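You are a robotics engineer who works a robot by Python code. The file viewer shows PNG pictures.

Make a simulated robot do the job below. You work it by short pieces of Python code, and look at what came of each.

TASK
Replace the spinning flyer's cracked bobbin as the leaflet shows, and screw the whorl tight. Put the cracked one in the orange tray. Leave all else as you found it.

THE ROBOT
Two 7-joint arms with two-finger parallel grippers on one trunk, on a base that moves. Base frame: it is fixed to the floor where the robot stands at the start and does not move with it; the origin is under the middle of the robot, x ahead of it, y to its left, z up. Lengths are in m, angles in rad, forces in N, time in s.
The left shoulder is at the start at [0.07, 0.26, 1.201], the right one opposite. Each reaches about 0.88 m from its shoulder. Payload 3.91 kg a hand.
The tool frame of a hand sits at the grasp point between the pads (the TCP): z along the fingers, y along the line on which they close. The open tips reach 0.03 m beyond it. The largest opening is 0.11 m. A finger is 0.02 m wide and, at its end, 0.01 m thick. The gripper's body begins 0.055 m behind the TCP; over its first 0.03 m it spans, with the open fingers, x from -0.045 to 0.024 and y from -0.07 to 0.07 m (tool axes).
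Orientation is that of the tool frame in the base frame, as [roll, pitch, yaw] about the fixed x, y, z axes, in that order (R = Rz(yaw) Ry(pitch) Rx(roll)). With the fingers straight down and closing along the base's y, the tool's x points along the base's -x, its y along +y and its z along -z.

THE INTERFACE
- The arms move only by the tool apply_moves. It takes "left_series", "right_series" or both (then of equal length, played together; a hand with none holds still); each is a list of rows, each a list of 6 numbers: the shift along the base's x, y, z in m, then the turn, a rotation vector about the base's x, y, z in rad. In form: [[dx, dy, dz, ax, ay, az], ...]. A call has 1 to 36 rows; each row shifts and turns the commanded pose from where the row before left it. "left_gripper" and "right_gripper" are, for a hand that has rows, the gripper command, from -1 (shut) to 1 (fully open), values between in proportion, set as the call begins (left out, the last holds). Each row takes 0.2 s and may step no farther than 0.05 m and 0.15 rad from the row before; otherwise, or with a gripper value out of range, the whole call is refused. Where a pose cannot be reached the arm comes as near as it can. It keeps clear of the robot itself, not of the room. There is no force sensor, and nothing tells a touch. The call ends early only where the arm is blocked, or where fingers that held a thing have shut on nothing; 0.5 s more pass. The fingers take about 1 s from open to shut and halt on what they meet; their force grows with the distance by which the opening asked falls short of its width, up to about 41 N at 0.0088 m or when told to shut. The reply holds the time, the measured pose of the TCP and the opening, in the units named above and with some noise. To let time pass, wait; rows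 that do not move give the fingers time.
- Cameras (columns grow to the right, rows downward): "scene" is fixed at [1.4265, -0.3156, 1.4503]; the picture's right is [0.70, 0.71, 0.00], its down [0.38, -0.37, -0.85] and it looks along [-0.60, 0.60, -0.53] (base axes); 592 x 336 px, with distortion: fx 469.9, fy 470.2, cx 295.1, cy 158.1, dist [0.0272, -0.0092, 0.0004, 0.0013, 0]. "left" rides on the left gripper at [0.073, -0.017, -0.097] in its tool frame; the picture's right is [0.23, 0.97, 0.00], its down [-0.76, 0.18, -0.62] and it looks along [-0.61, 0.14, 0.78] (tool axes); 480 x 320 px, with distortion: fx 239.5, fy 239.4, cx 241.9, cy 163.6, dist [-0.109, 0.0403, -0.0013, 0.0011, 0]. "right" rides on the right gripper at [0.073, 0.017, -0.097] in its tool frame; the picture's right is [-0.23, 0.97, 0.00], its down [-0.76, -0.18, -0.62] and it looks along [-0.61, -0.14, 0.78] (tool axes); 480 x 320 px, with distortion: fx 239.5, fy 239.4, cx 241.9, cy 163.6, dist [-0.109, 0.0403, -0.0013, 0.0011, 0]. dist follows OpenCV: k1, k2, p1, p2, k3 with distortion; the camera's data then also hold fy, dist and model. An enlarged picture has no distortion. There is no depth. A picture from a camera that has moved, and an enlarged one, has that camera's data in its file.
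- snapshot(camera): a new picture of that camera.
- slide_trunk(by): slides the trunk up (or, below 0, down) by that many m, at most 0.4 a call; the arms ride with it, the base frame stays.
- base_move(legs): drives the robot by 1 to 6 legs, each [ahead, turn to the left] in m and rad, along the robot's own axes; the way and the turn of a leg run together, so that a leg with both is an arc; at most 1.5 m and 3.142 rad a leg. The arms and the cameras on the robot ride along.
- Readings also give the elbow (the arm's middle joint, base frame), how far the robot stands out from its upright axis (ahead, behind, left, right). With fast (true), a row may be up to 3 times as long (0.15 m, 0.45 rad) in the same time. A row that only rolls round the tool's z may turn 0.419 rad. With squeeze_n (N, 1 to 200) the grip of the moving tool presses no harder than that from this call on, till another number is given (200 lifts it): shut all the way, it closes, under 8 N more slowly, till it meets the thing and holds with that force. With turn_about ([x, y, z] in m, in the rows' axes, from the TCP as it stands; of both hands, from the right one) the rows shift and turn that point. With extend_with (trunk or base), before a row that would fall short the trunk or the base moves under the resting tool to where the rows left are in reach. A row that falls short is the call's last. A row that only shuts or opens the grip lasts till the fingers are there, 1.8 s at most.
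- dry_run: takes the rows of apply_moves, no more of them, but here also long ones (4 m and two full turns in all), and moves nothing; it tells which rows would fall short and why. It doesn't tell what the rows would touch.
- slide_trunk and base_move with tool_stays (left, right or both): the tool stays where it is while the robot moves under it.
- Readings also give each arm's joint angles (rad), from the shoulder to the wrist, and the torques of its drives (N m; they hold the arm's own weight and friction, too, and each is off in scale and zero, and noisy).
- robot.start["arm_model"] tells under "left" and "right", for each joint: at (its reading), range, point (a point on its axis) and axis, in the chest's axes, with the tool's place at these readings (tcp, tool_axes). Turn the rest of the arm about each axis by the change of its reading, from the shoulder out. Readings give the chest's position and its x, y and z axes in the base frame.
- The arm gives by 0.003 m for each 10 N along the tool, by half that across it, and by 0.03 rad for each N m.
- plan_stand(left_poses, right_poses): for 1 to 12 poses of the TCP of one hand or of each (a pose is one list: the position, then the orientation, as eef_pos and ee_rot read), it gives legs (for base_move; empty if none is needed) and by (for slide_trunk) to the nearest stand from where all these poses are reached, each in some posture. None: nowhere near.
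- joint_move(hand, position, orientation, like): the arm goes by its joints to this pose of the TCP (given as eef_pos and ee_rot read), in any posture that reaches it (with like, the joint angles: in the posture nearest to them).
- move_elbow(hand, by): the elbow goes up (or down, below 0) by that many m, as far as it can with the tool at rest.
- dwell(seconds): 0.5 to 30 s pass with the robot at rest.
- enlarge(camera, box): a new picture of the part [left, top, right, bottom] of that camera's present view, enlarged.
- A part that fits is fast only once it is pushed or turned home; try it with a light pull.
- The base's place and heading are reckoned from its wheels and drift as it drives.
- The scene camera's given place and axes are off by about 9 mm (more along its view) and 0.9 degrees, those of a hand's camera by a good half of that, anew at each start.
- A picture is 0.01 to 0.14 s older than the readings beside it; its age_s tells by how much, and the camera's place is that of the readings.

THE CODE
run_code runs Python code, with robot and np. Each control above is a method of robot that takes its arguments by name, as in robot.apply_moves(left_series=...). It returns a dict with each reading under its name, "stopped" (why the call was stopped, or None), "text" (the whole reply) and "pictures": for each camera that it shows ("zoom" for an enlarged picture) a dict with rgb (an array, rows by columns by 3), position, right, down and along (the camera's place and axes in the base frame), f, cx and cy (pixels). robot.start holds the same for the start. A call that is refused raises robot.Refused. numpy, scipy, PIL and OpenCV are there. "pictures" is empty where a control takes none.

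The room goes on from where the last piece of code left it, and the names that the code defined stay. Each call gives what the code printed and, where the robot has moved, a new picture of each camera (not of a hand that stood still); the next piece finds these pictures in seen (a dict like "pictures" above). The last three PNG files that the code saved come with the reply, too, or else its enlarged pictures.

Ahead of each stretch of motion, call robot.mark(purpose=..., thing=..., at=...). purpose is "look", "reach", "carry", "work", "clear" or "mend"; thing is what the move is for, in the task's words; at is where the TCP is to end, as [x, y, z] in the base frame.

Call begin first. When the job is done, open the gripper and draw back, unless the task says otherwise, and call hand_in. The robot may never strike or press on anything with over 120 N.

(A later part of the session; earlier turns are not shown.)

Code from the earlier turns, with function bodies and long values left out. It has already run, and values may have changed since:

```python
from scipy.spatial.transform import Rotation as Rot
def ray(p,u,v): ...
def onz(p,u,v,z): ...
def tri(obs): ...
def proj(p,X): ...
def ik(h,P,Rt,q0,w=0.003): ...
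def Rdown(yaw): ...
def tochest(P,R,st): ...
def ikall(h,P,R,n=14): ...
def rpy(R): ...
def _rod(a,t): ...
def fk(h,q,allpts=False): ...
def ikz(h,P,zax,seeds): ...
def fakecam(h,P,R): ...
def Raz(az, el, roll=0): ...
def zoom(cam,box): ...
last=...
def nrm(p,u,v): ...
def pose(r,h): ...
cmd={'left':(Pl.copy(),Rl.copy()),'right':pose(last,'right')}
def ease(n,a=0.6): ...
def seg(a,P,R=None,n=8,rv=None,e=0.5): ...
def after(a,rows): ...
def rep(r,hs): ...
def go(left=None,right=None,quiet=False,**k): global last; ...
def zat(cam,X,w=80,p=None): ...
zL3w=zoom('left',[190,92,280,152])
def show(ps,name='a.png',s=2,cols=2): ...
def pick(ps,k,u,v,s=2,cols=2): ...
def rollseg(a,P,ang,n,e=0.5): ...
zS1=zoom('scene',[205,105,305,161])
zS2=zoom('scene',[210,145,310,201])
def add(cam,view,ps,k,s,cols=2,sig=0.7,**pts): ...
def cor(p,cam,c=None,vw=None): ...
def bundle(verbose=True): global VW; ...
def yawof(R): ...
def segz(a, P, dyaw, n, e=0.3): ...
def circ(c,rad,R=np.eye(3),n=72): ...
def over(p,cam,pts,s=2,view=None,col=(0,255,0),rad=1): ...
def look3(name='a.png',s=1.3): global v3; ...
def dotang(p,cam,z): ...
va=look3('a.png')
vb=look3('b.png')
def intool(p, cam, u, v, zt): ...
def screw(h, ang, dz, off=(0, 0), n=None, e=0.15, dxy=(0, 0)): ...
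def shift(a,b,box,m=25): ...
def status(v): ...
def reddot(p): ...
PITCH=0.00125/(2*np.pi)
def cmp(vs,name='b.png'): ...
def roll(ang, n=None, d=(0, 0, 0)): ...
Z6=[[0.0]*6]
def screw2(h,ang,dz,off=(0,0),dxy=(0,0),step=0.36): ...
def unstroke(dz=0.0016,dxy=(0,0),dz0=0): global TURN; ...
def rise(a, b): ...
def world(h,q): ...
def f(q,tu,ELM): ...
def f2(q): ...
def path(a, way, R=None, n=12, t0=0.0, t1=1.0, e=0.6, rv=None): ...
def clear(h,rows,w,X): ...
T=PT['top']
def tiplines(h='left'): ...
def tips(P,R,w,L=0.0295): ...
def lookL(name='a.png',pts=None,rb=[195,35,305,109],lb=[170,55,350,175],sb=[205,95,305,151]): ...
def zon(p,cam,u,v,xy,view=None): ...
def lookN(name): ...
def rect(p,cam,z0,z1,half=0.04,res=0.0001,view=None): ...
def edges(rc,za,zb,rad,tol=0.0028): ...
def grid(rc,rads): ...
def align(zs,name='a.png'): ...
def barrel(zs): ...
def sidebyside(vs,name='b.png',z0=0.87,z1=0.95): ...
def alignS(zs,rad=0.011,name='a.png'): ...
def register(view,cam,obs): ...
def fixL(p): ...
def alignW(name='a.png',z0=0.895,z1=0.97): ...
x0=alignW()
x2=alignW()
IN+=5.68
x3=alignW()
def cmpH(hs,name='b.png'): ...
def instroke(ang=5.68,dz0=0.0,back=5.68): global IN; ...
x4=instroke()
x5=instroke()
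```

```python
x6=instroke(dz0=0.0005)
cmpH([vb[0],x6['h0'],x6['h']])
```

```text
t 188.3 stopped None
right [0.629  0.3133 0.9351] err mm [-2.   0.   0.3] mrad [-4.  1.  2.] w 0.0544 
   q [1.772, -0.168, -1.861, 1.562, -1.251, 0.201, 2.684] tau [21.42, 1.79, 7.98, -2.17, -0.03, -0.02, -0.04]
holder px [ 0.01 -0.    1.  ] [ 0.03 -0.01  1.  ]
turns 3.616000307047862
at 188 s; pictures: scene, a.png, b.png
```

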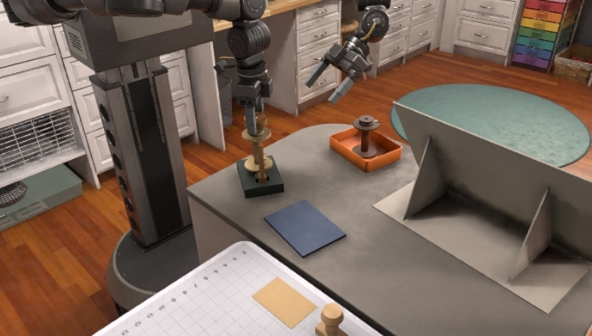

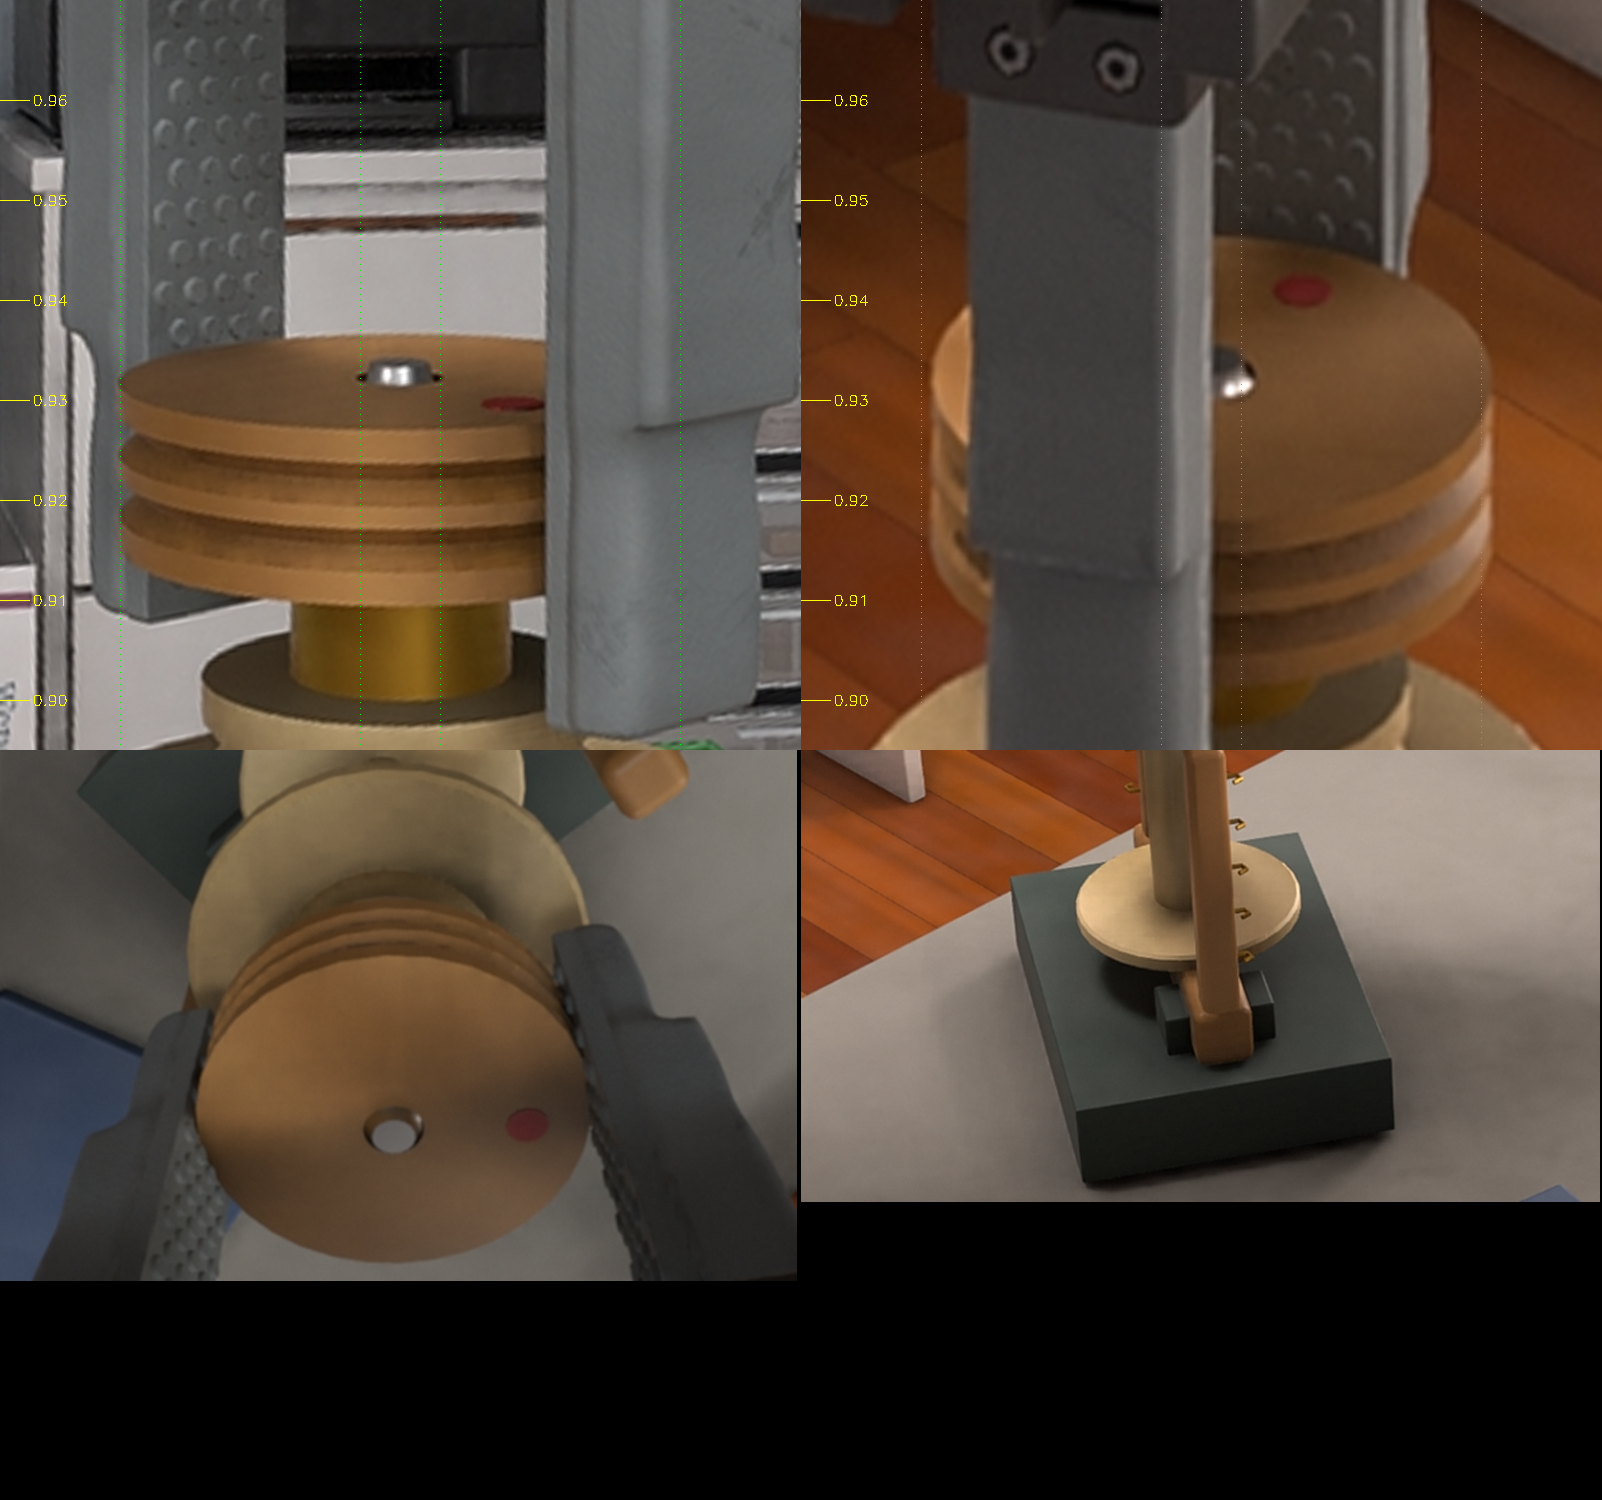

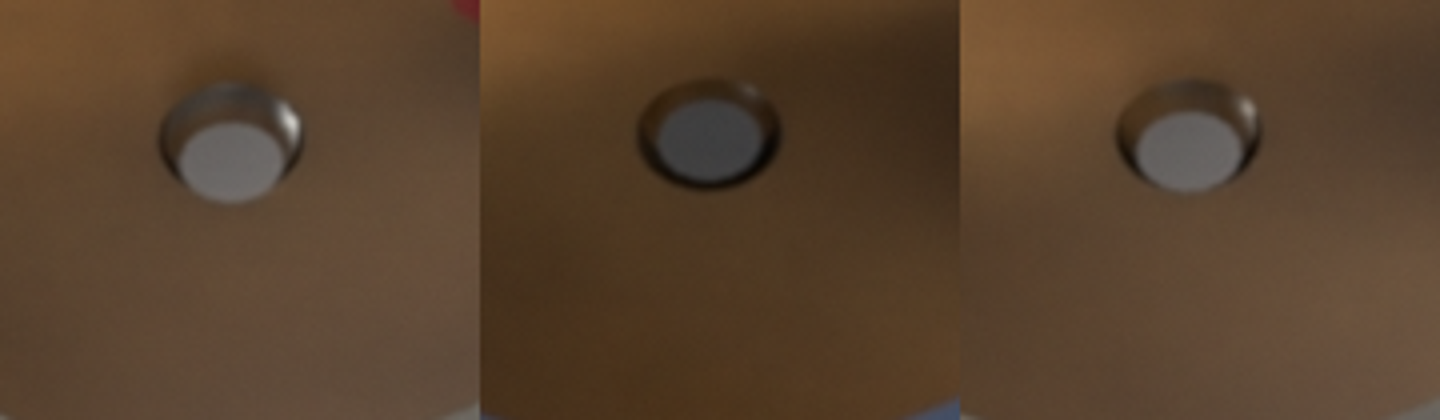

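```python
x7=instroke(ang=1.8,dz0=0.0003,back=4.2)
def tstep(a):
    global IN
    n=max(2,int(np.ceil(a/0.1)))
    r=go(right=[[0,0,-a*PITCH/n,0,0,-a/n]]*n,quiet=True);IN+=a
    P,R=pose(r,'right');e=Rot.from_matrix(R@cmd['right'][1].T).as_rotvec()[2]
    hold=zoom('scene',[210,145,310,201]);h=zoom('right',[150,70,350,204])
    s=shift(va[2],hold,(185,245,240,325));s2=shift(va[2],hold,(410,210,450,290))
    print('turns %.3f'%(IN/2/np.pi),'q7',r['right_joint angles'][6],'tau',r['right_joint torques'][6],'yaw err %.3f'%e,'holder',s,s2,'dot',reddot(h)[1:],r['stopped'])
    return r['right_joint torques'][6]+0.06,max(np.abs(s[:2]).max(),np.abs(s2[:2]).max())
print(reddot(x7['h'])[1:])
if abs(last['right_joint torques'][6]+0.06)<0.12:
    for k in range(5):
        tq,mv=tstep(0.18)
        if tq>0.13 or mv>0.8 or last['stopped']: break
x8=alignW();cmpH([vb[0],x7['h0'],x8['h']])
```

```text
t 194.7 stopped None
right [0.6295 0.3133 0.9325] err mm [-1.5  0.  -2.3] mrad [-1. -1.  3.] w 0.0539 
   q [1.794, -0.173, -1.892, 1.573, -1.211, 0.218, 0.298] tau [21.84, 2.76, 8.06, -2.19, -0.05, -0.28, -0.02]
holder px [ 0.02 -0.01  1.  ] [ 0.03 -0.01  1.  ]
turns 3.902479204613274
(np.float64(190.5), np.float64(168.6))
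turns 3.931 q7 0.473 tau -0.01 yaw err -0.004 holder [ 0.01 -0.01  1.  ] [ 0.03 -0.    1.  ] dot (np.float64(190.3), np.float64(168.6)) None
turns 3.960 q7 0.651 tau 0.1 yaw err 0.008 holder [ 0.01 -0.01  1.  ] [0.03 0.   1.  ] dot (np.float64(190.3), np.float64(168.7)) None
holder px [ 0.01 -0.01  1.  ] [ 0.03 -0.    1.  ]
at 196 s; pictures: scene, right, a.png, b.png
```

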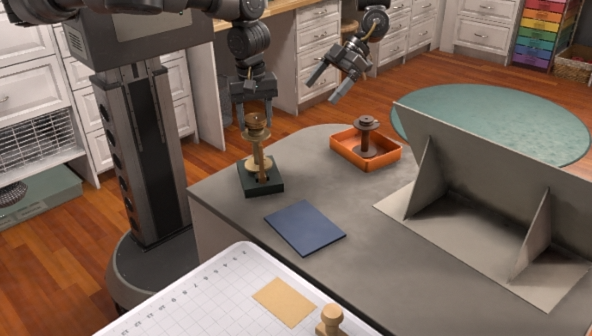

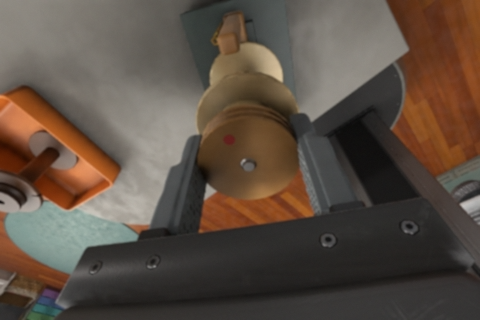

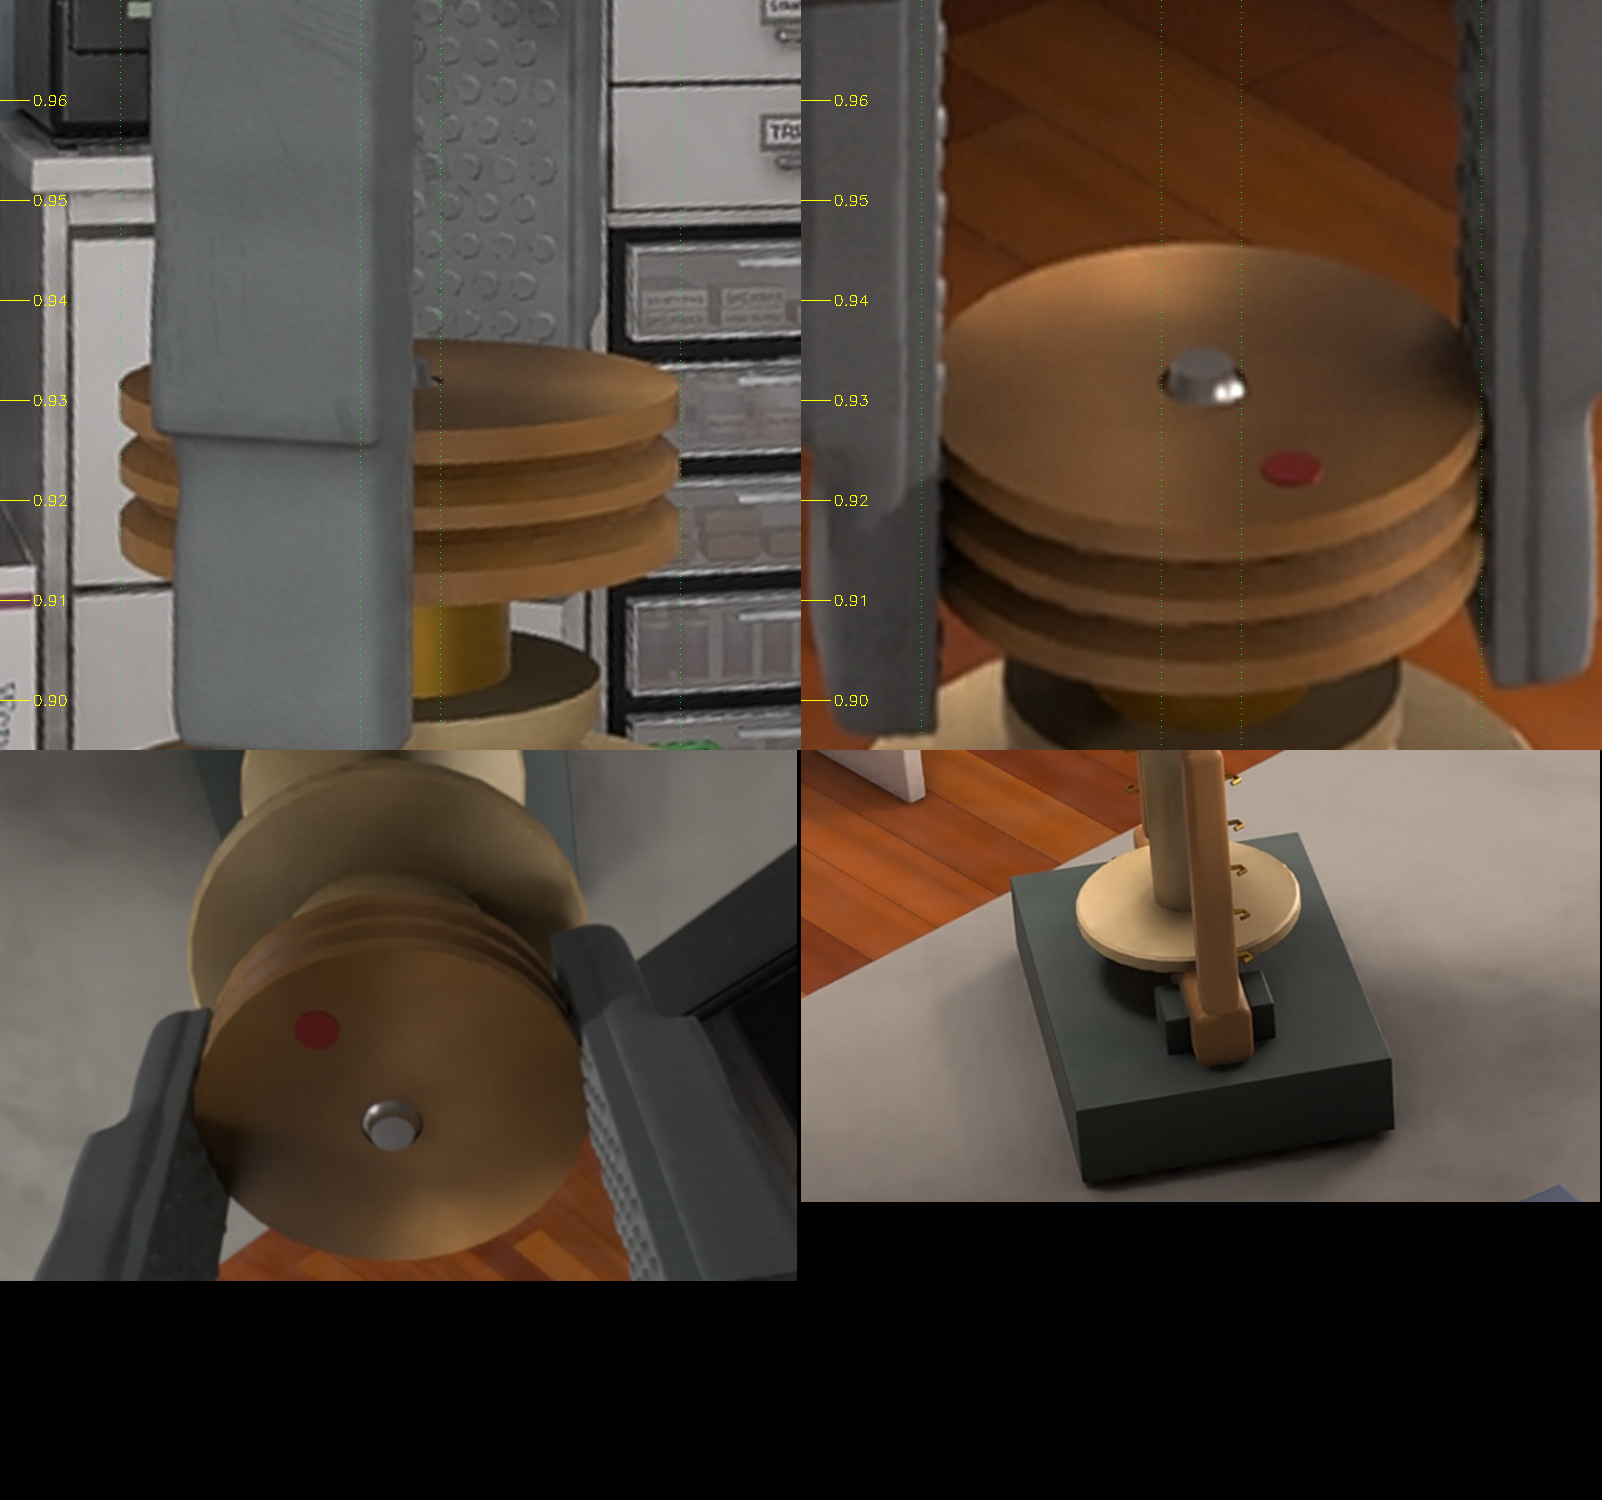

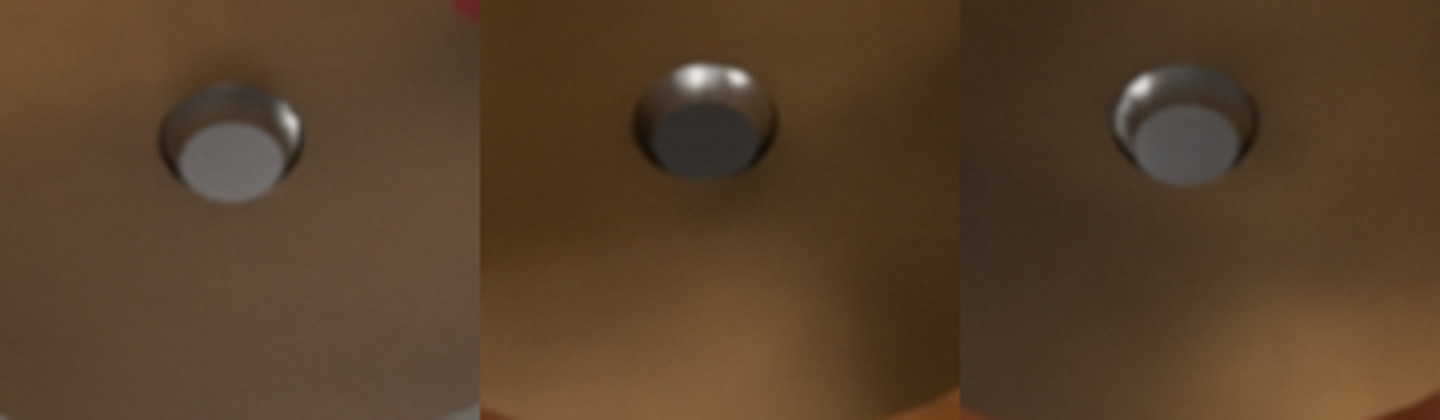

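```python
for k in range(5):
    tq,mv=tstep(0.1)
    if tq>0.45 or mv>0.8 or last['stopped']: break
x9=alignW();cmpH([vb[0],x8['h'],x9['h']]);print(last['right_joint torques'])
```

```text
turns 3.976 q7 0.742 tau 0.19 yaw err 0.010 holder [-0.01 -0.01  1.  ] [ 0.04 -0.    1.  ] dot (np.float64(190.5), np.float64(168.5)) None
turns 3.992 q7 0.836 tau 0.26 yaw err 0.010 holder [-0.01 -0.01  1.  ] [0.04 0.02 1.  ] dot (np.float64(190.4), np.float64(168.8)) None
turns 4.008 q7 0.935 tau 0.24 yaw err 0.013 holder [-0.   -0.01  1.  ] [0.04 0.04 1.  ] dot (np.float64(190.5), np.float64(168.4)) None
turns 4.023 q7 1.044 tau 0.63 yaw err 0.023 holder [ 0.01 -0.01  1.  ] [0.03 0.06 1.  ] dot (np.float64(183.3), np.float64(169.3)) None
holder px [ 0.01 -0.01  1.  ] [0.03 0.04 1.  ]
[22.15, 3.14, 7.72, -2.68, -0.39, 0.02, 0.63]
at 199 s; pictures: scene, right, a.png, b.png
```

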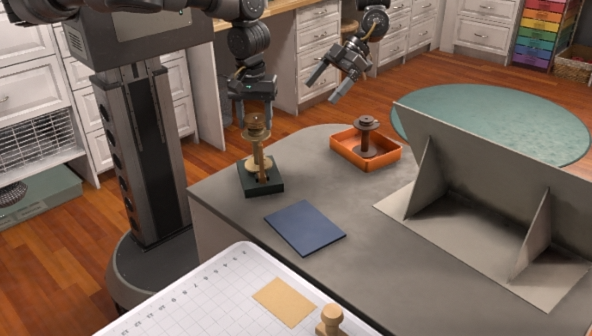

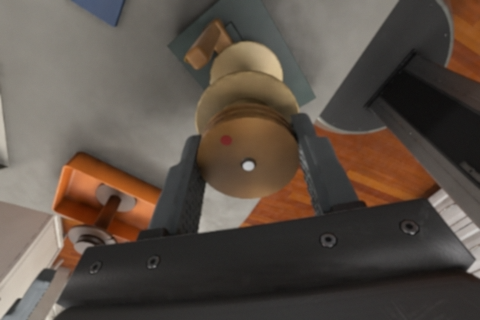

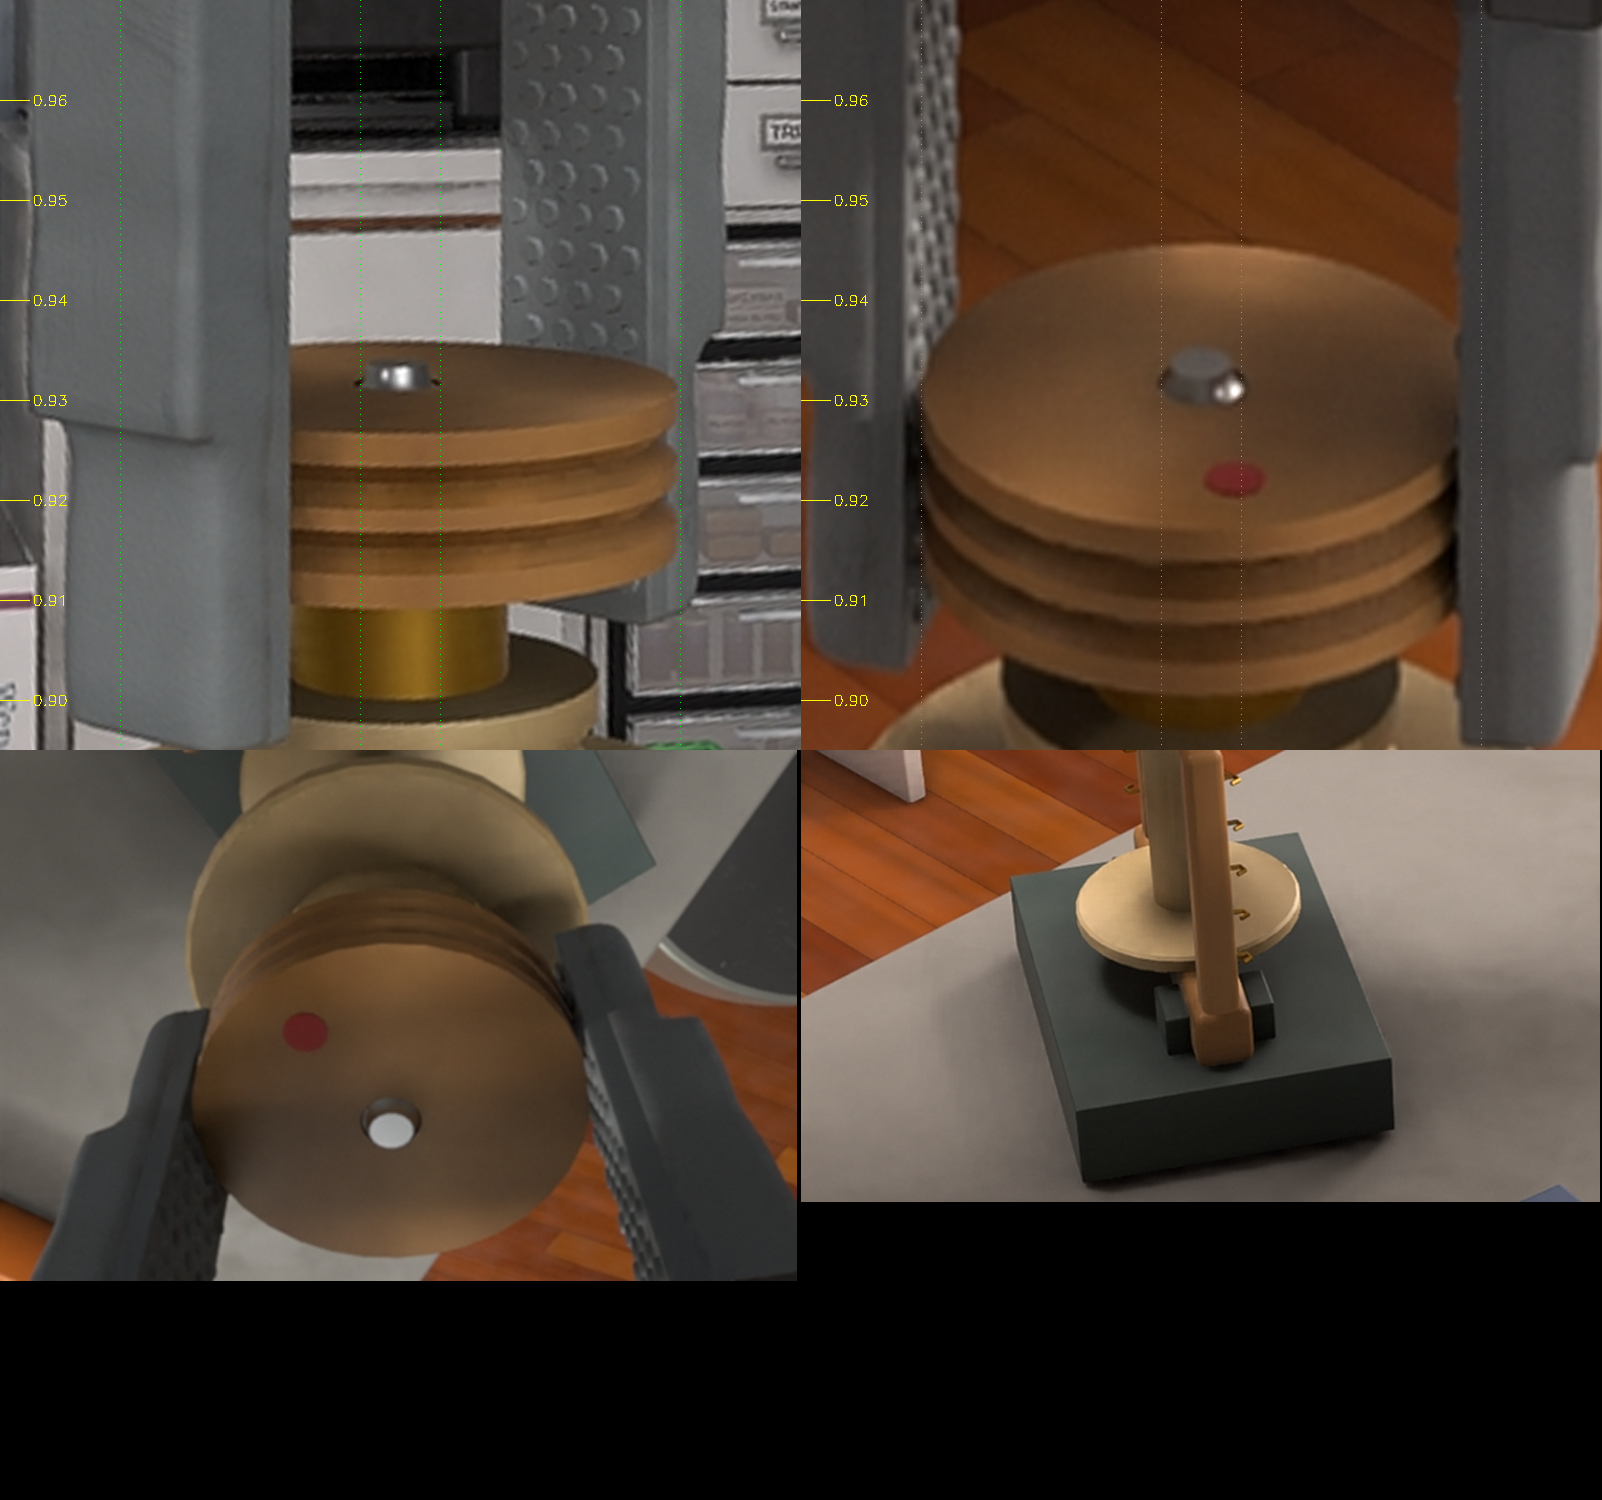

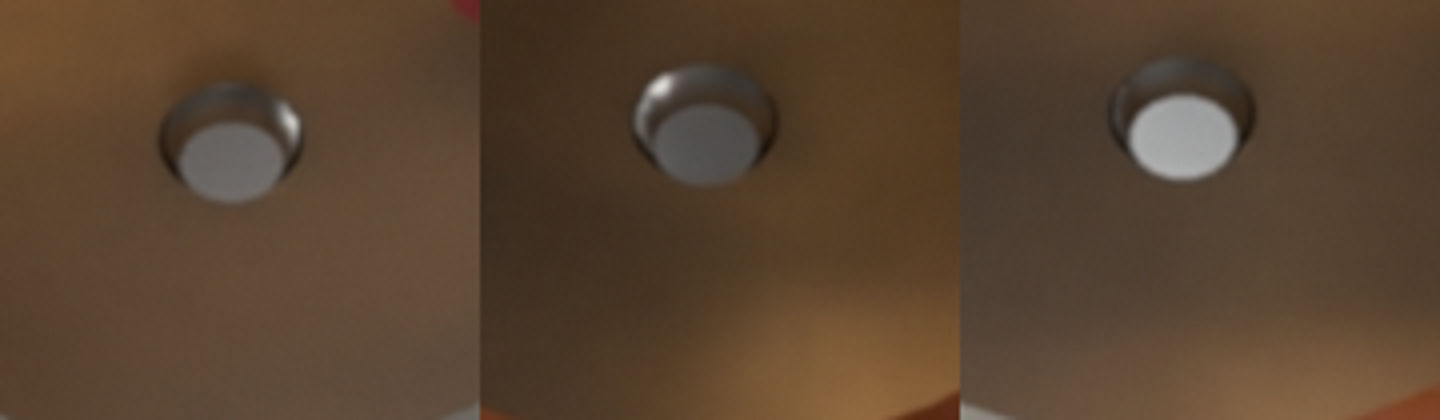

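```python
robot.mark(purpose='clear',thing='whorl',at=[0.57,0.19,1.09])
r=go(right=Z6,right_gripper=1,quiet=True)
P0=cmd['right'][0]
rr=path(cmd['right'],[P0+[0,0,0.08],P0+[0,0,0.14],[0.57,0.19,1.09]],n=10)
c=clear('right',rr,0.11,T);assert c[:,4].min()>0.045
r=go(right=rr)
f1=zoom('scene',[205,105,305,161]);f2_=fixL(zoom('left',[190,92,280,152]));f3=zoom('left',[170,0,320,100]);f4=zoom('scene',[215,100,415,260]);f5=zoom('scene',[210,145,310,201])
show([grid(rect(zL3w,'left',0.875,0.945,view='L3'),[0.004]),grid(rect(f2_,'left',0.875,0.945,view='L8'),[0.004]),grid(rect(zS1,'scene',0.875,0.945),[0.004]),grid(rect(f1,'scene',0.875,0.945),[0.004])],'a.png',s=0.9)
show([zS2,f5,f3,f4],'b.png',s=1.4)
print('holder px',shift(zS2,f5,(185,245,240,325)),shift(zS2,f5,(410,210,450,290)),'flyer px',shift(zS2,f5,(288,185,340,238)))
```

```text
max step 0.0305 0.0
t 202.6 stopped None
right [0.5692 0.1894 1.0895] err mm [-0.8 -0.6 -0.5] mrad [ 2. -3.  2.] w 0.1097 
   q [2.176, 0.195, -1.763, 2.107, -1.197, 0.469, 1.255] tau [18.84, 1.99, 6.77, -3.08, -0.16, 0.05, -0.04]
holder px [ 0.67 -0.23  0.9 ] [0.08 0.2  0.99] flyer px [-0.75  0.53  0.96]
at 203 s; pictures: scene, right, a.png, b.png
```

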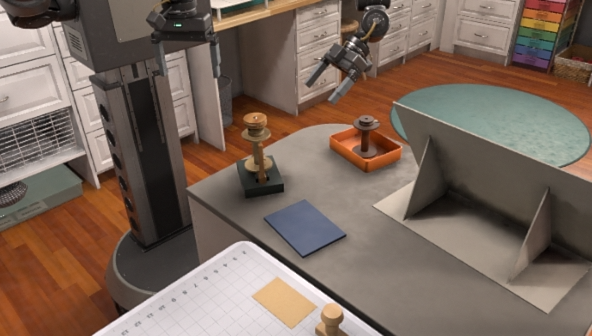

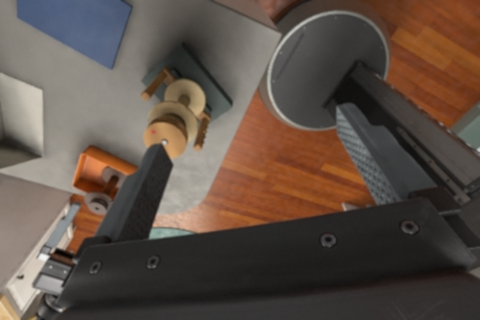

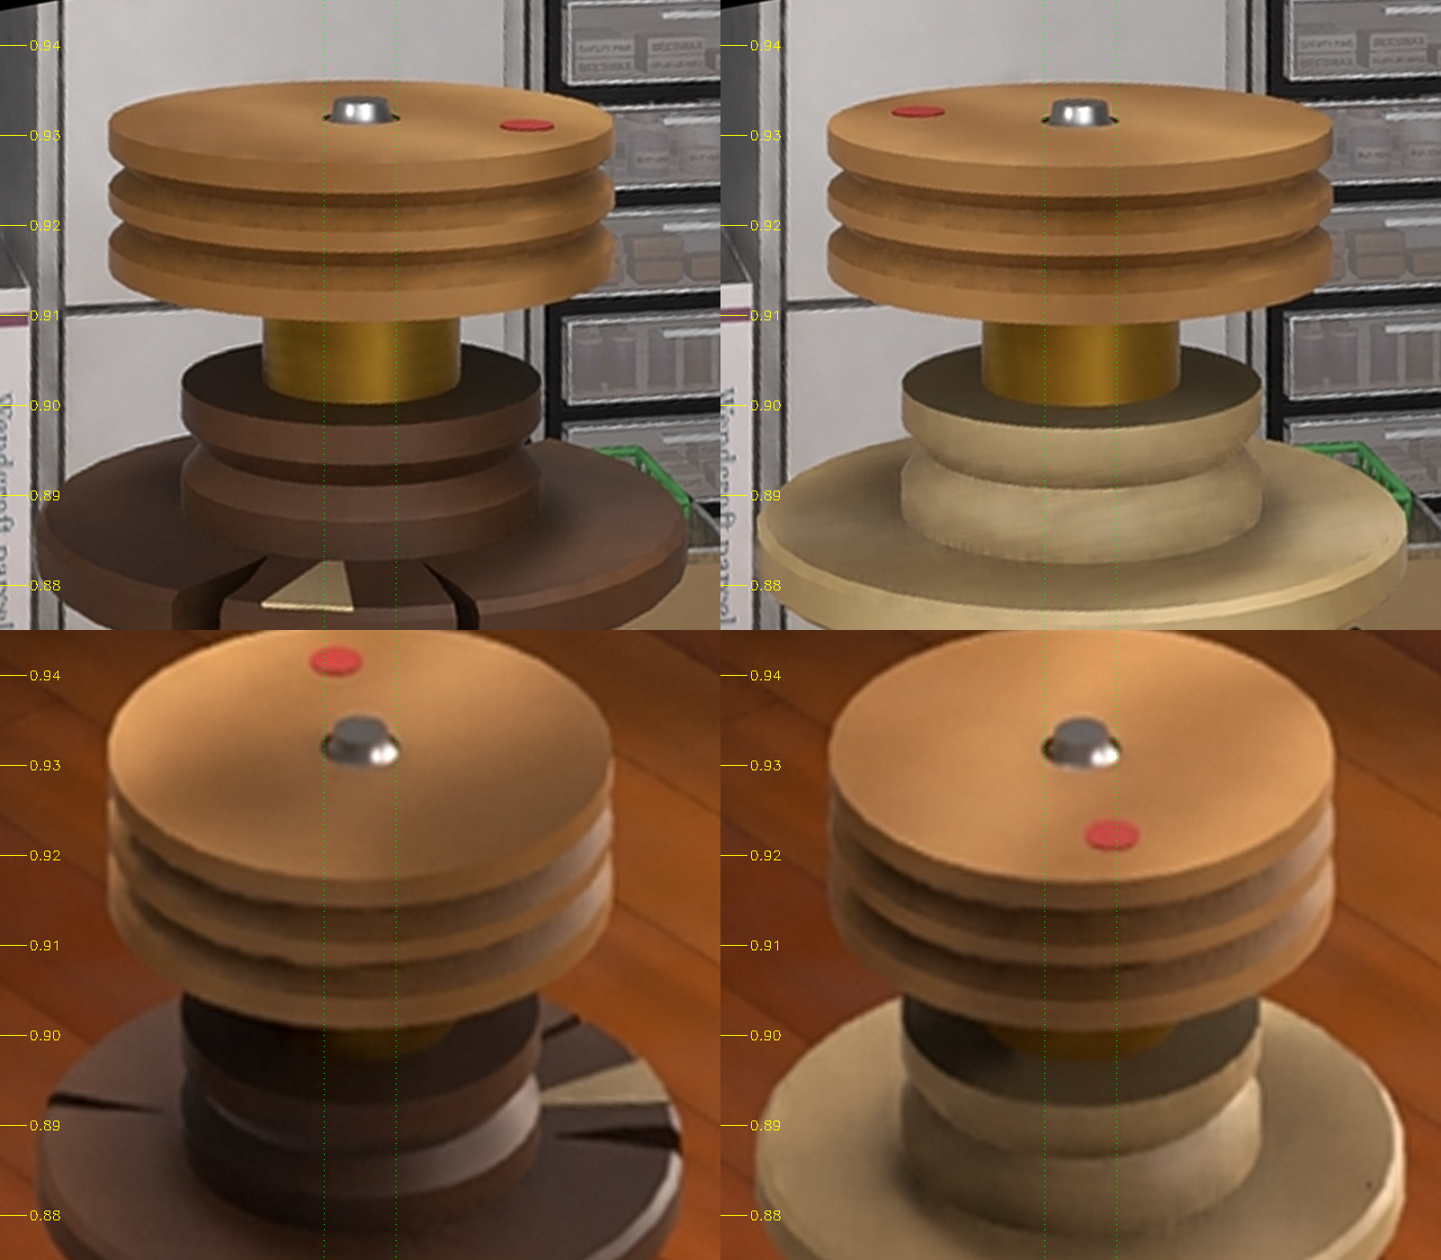

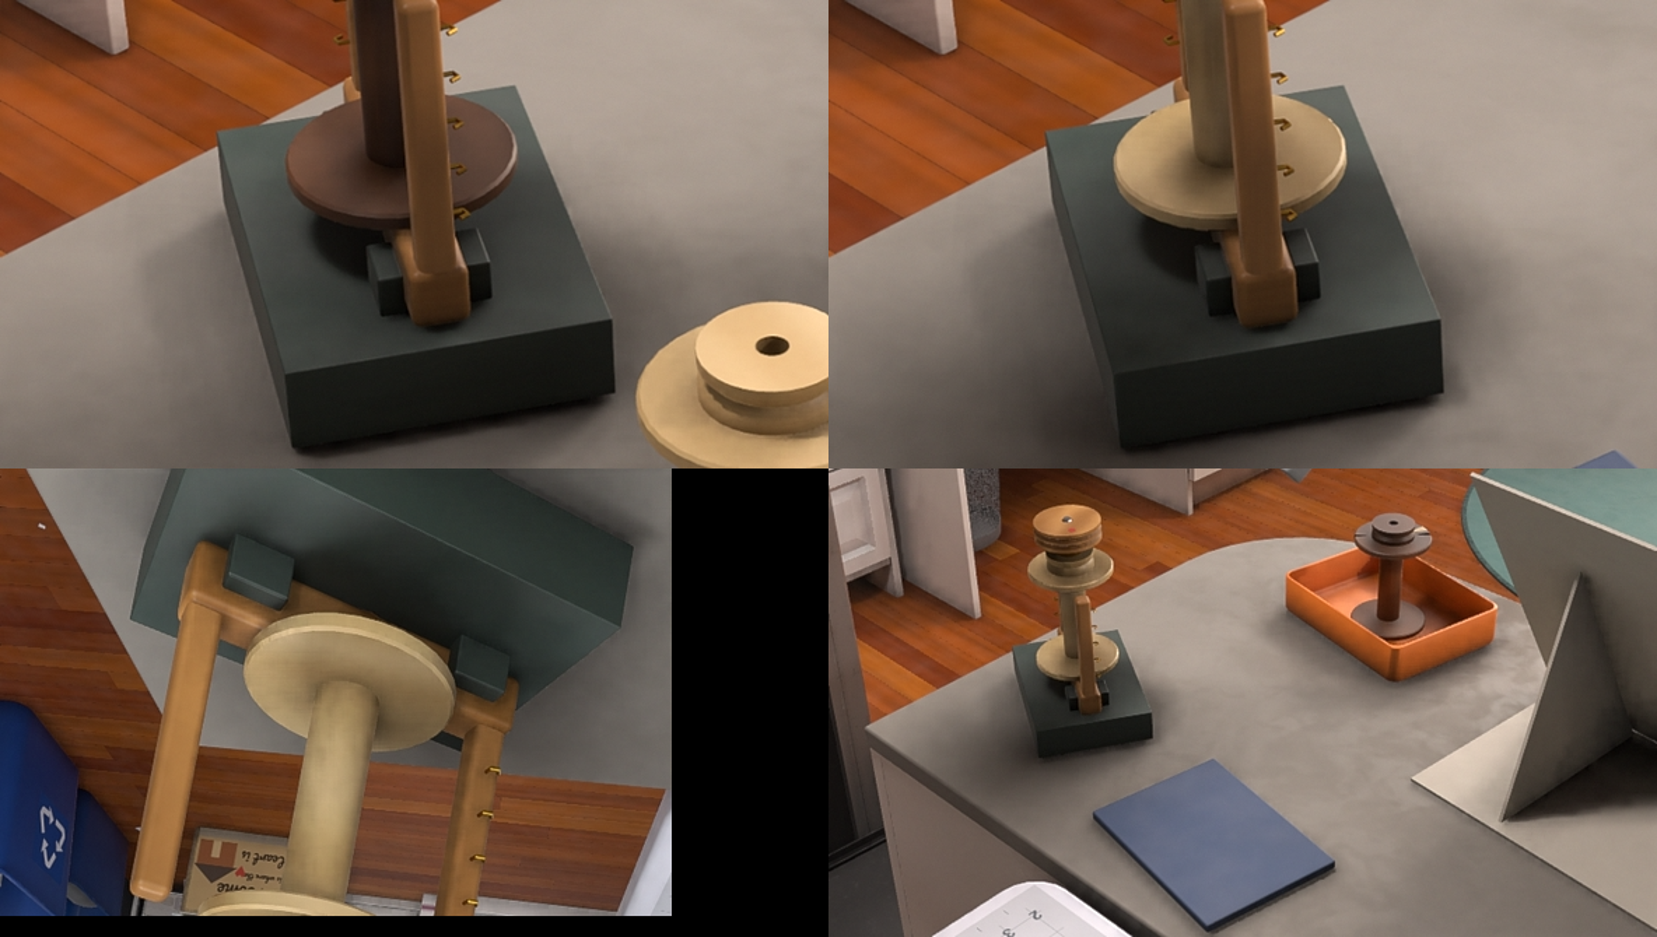

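Request:
hand_in()

```text
Handed in.
```

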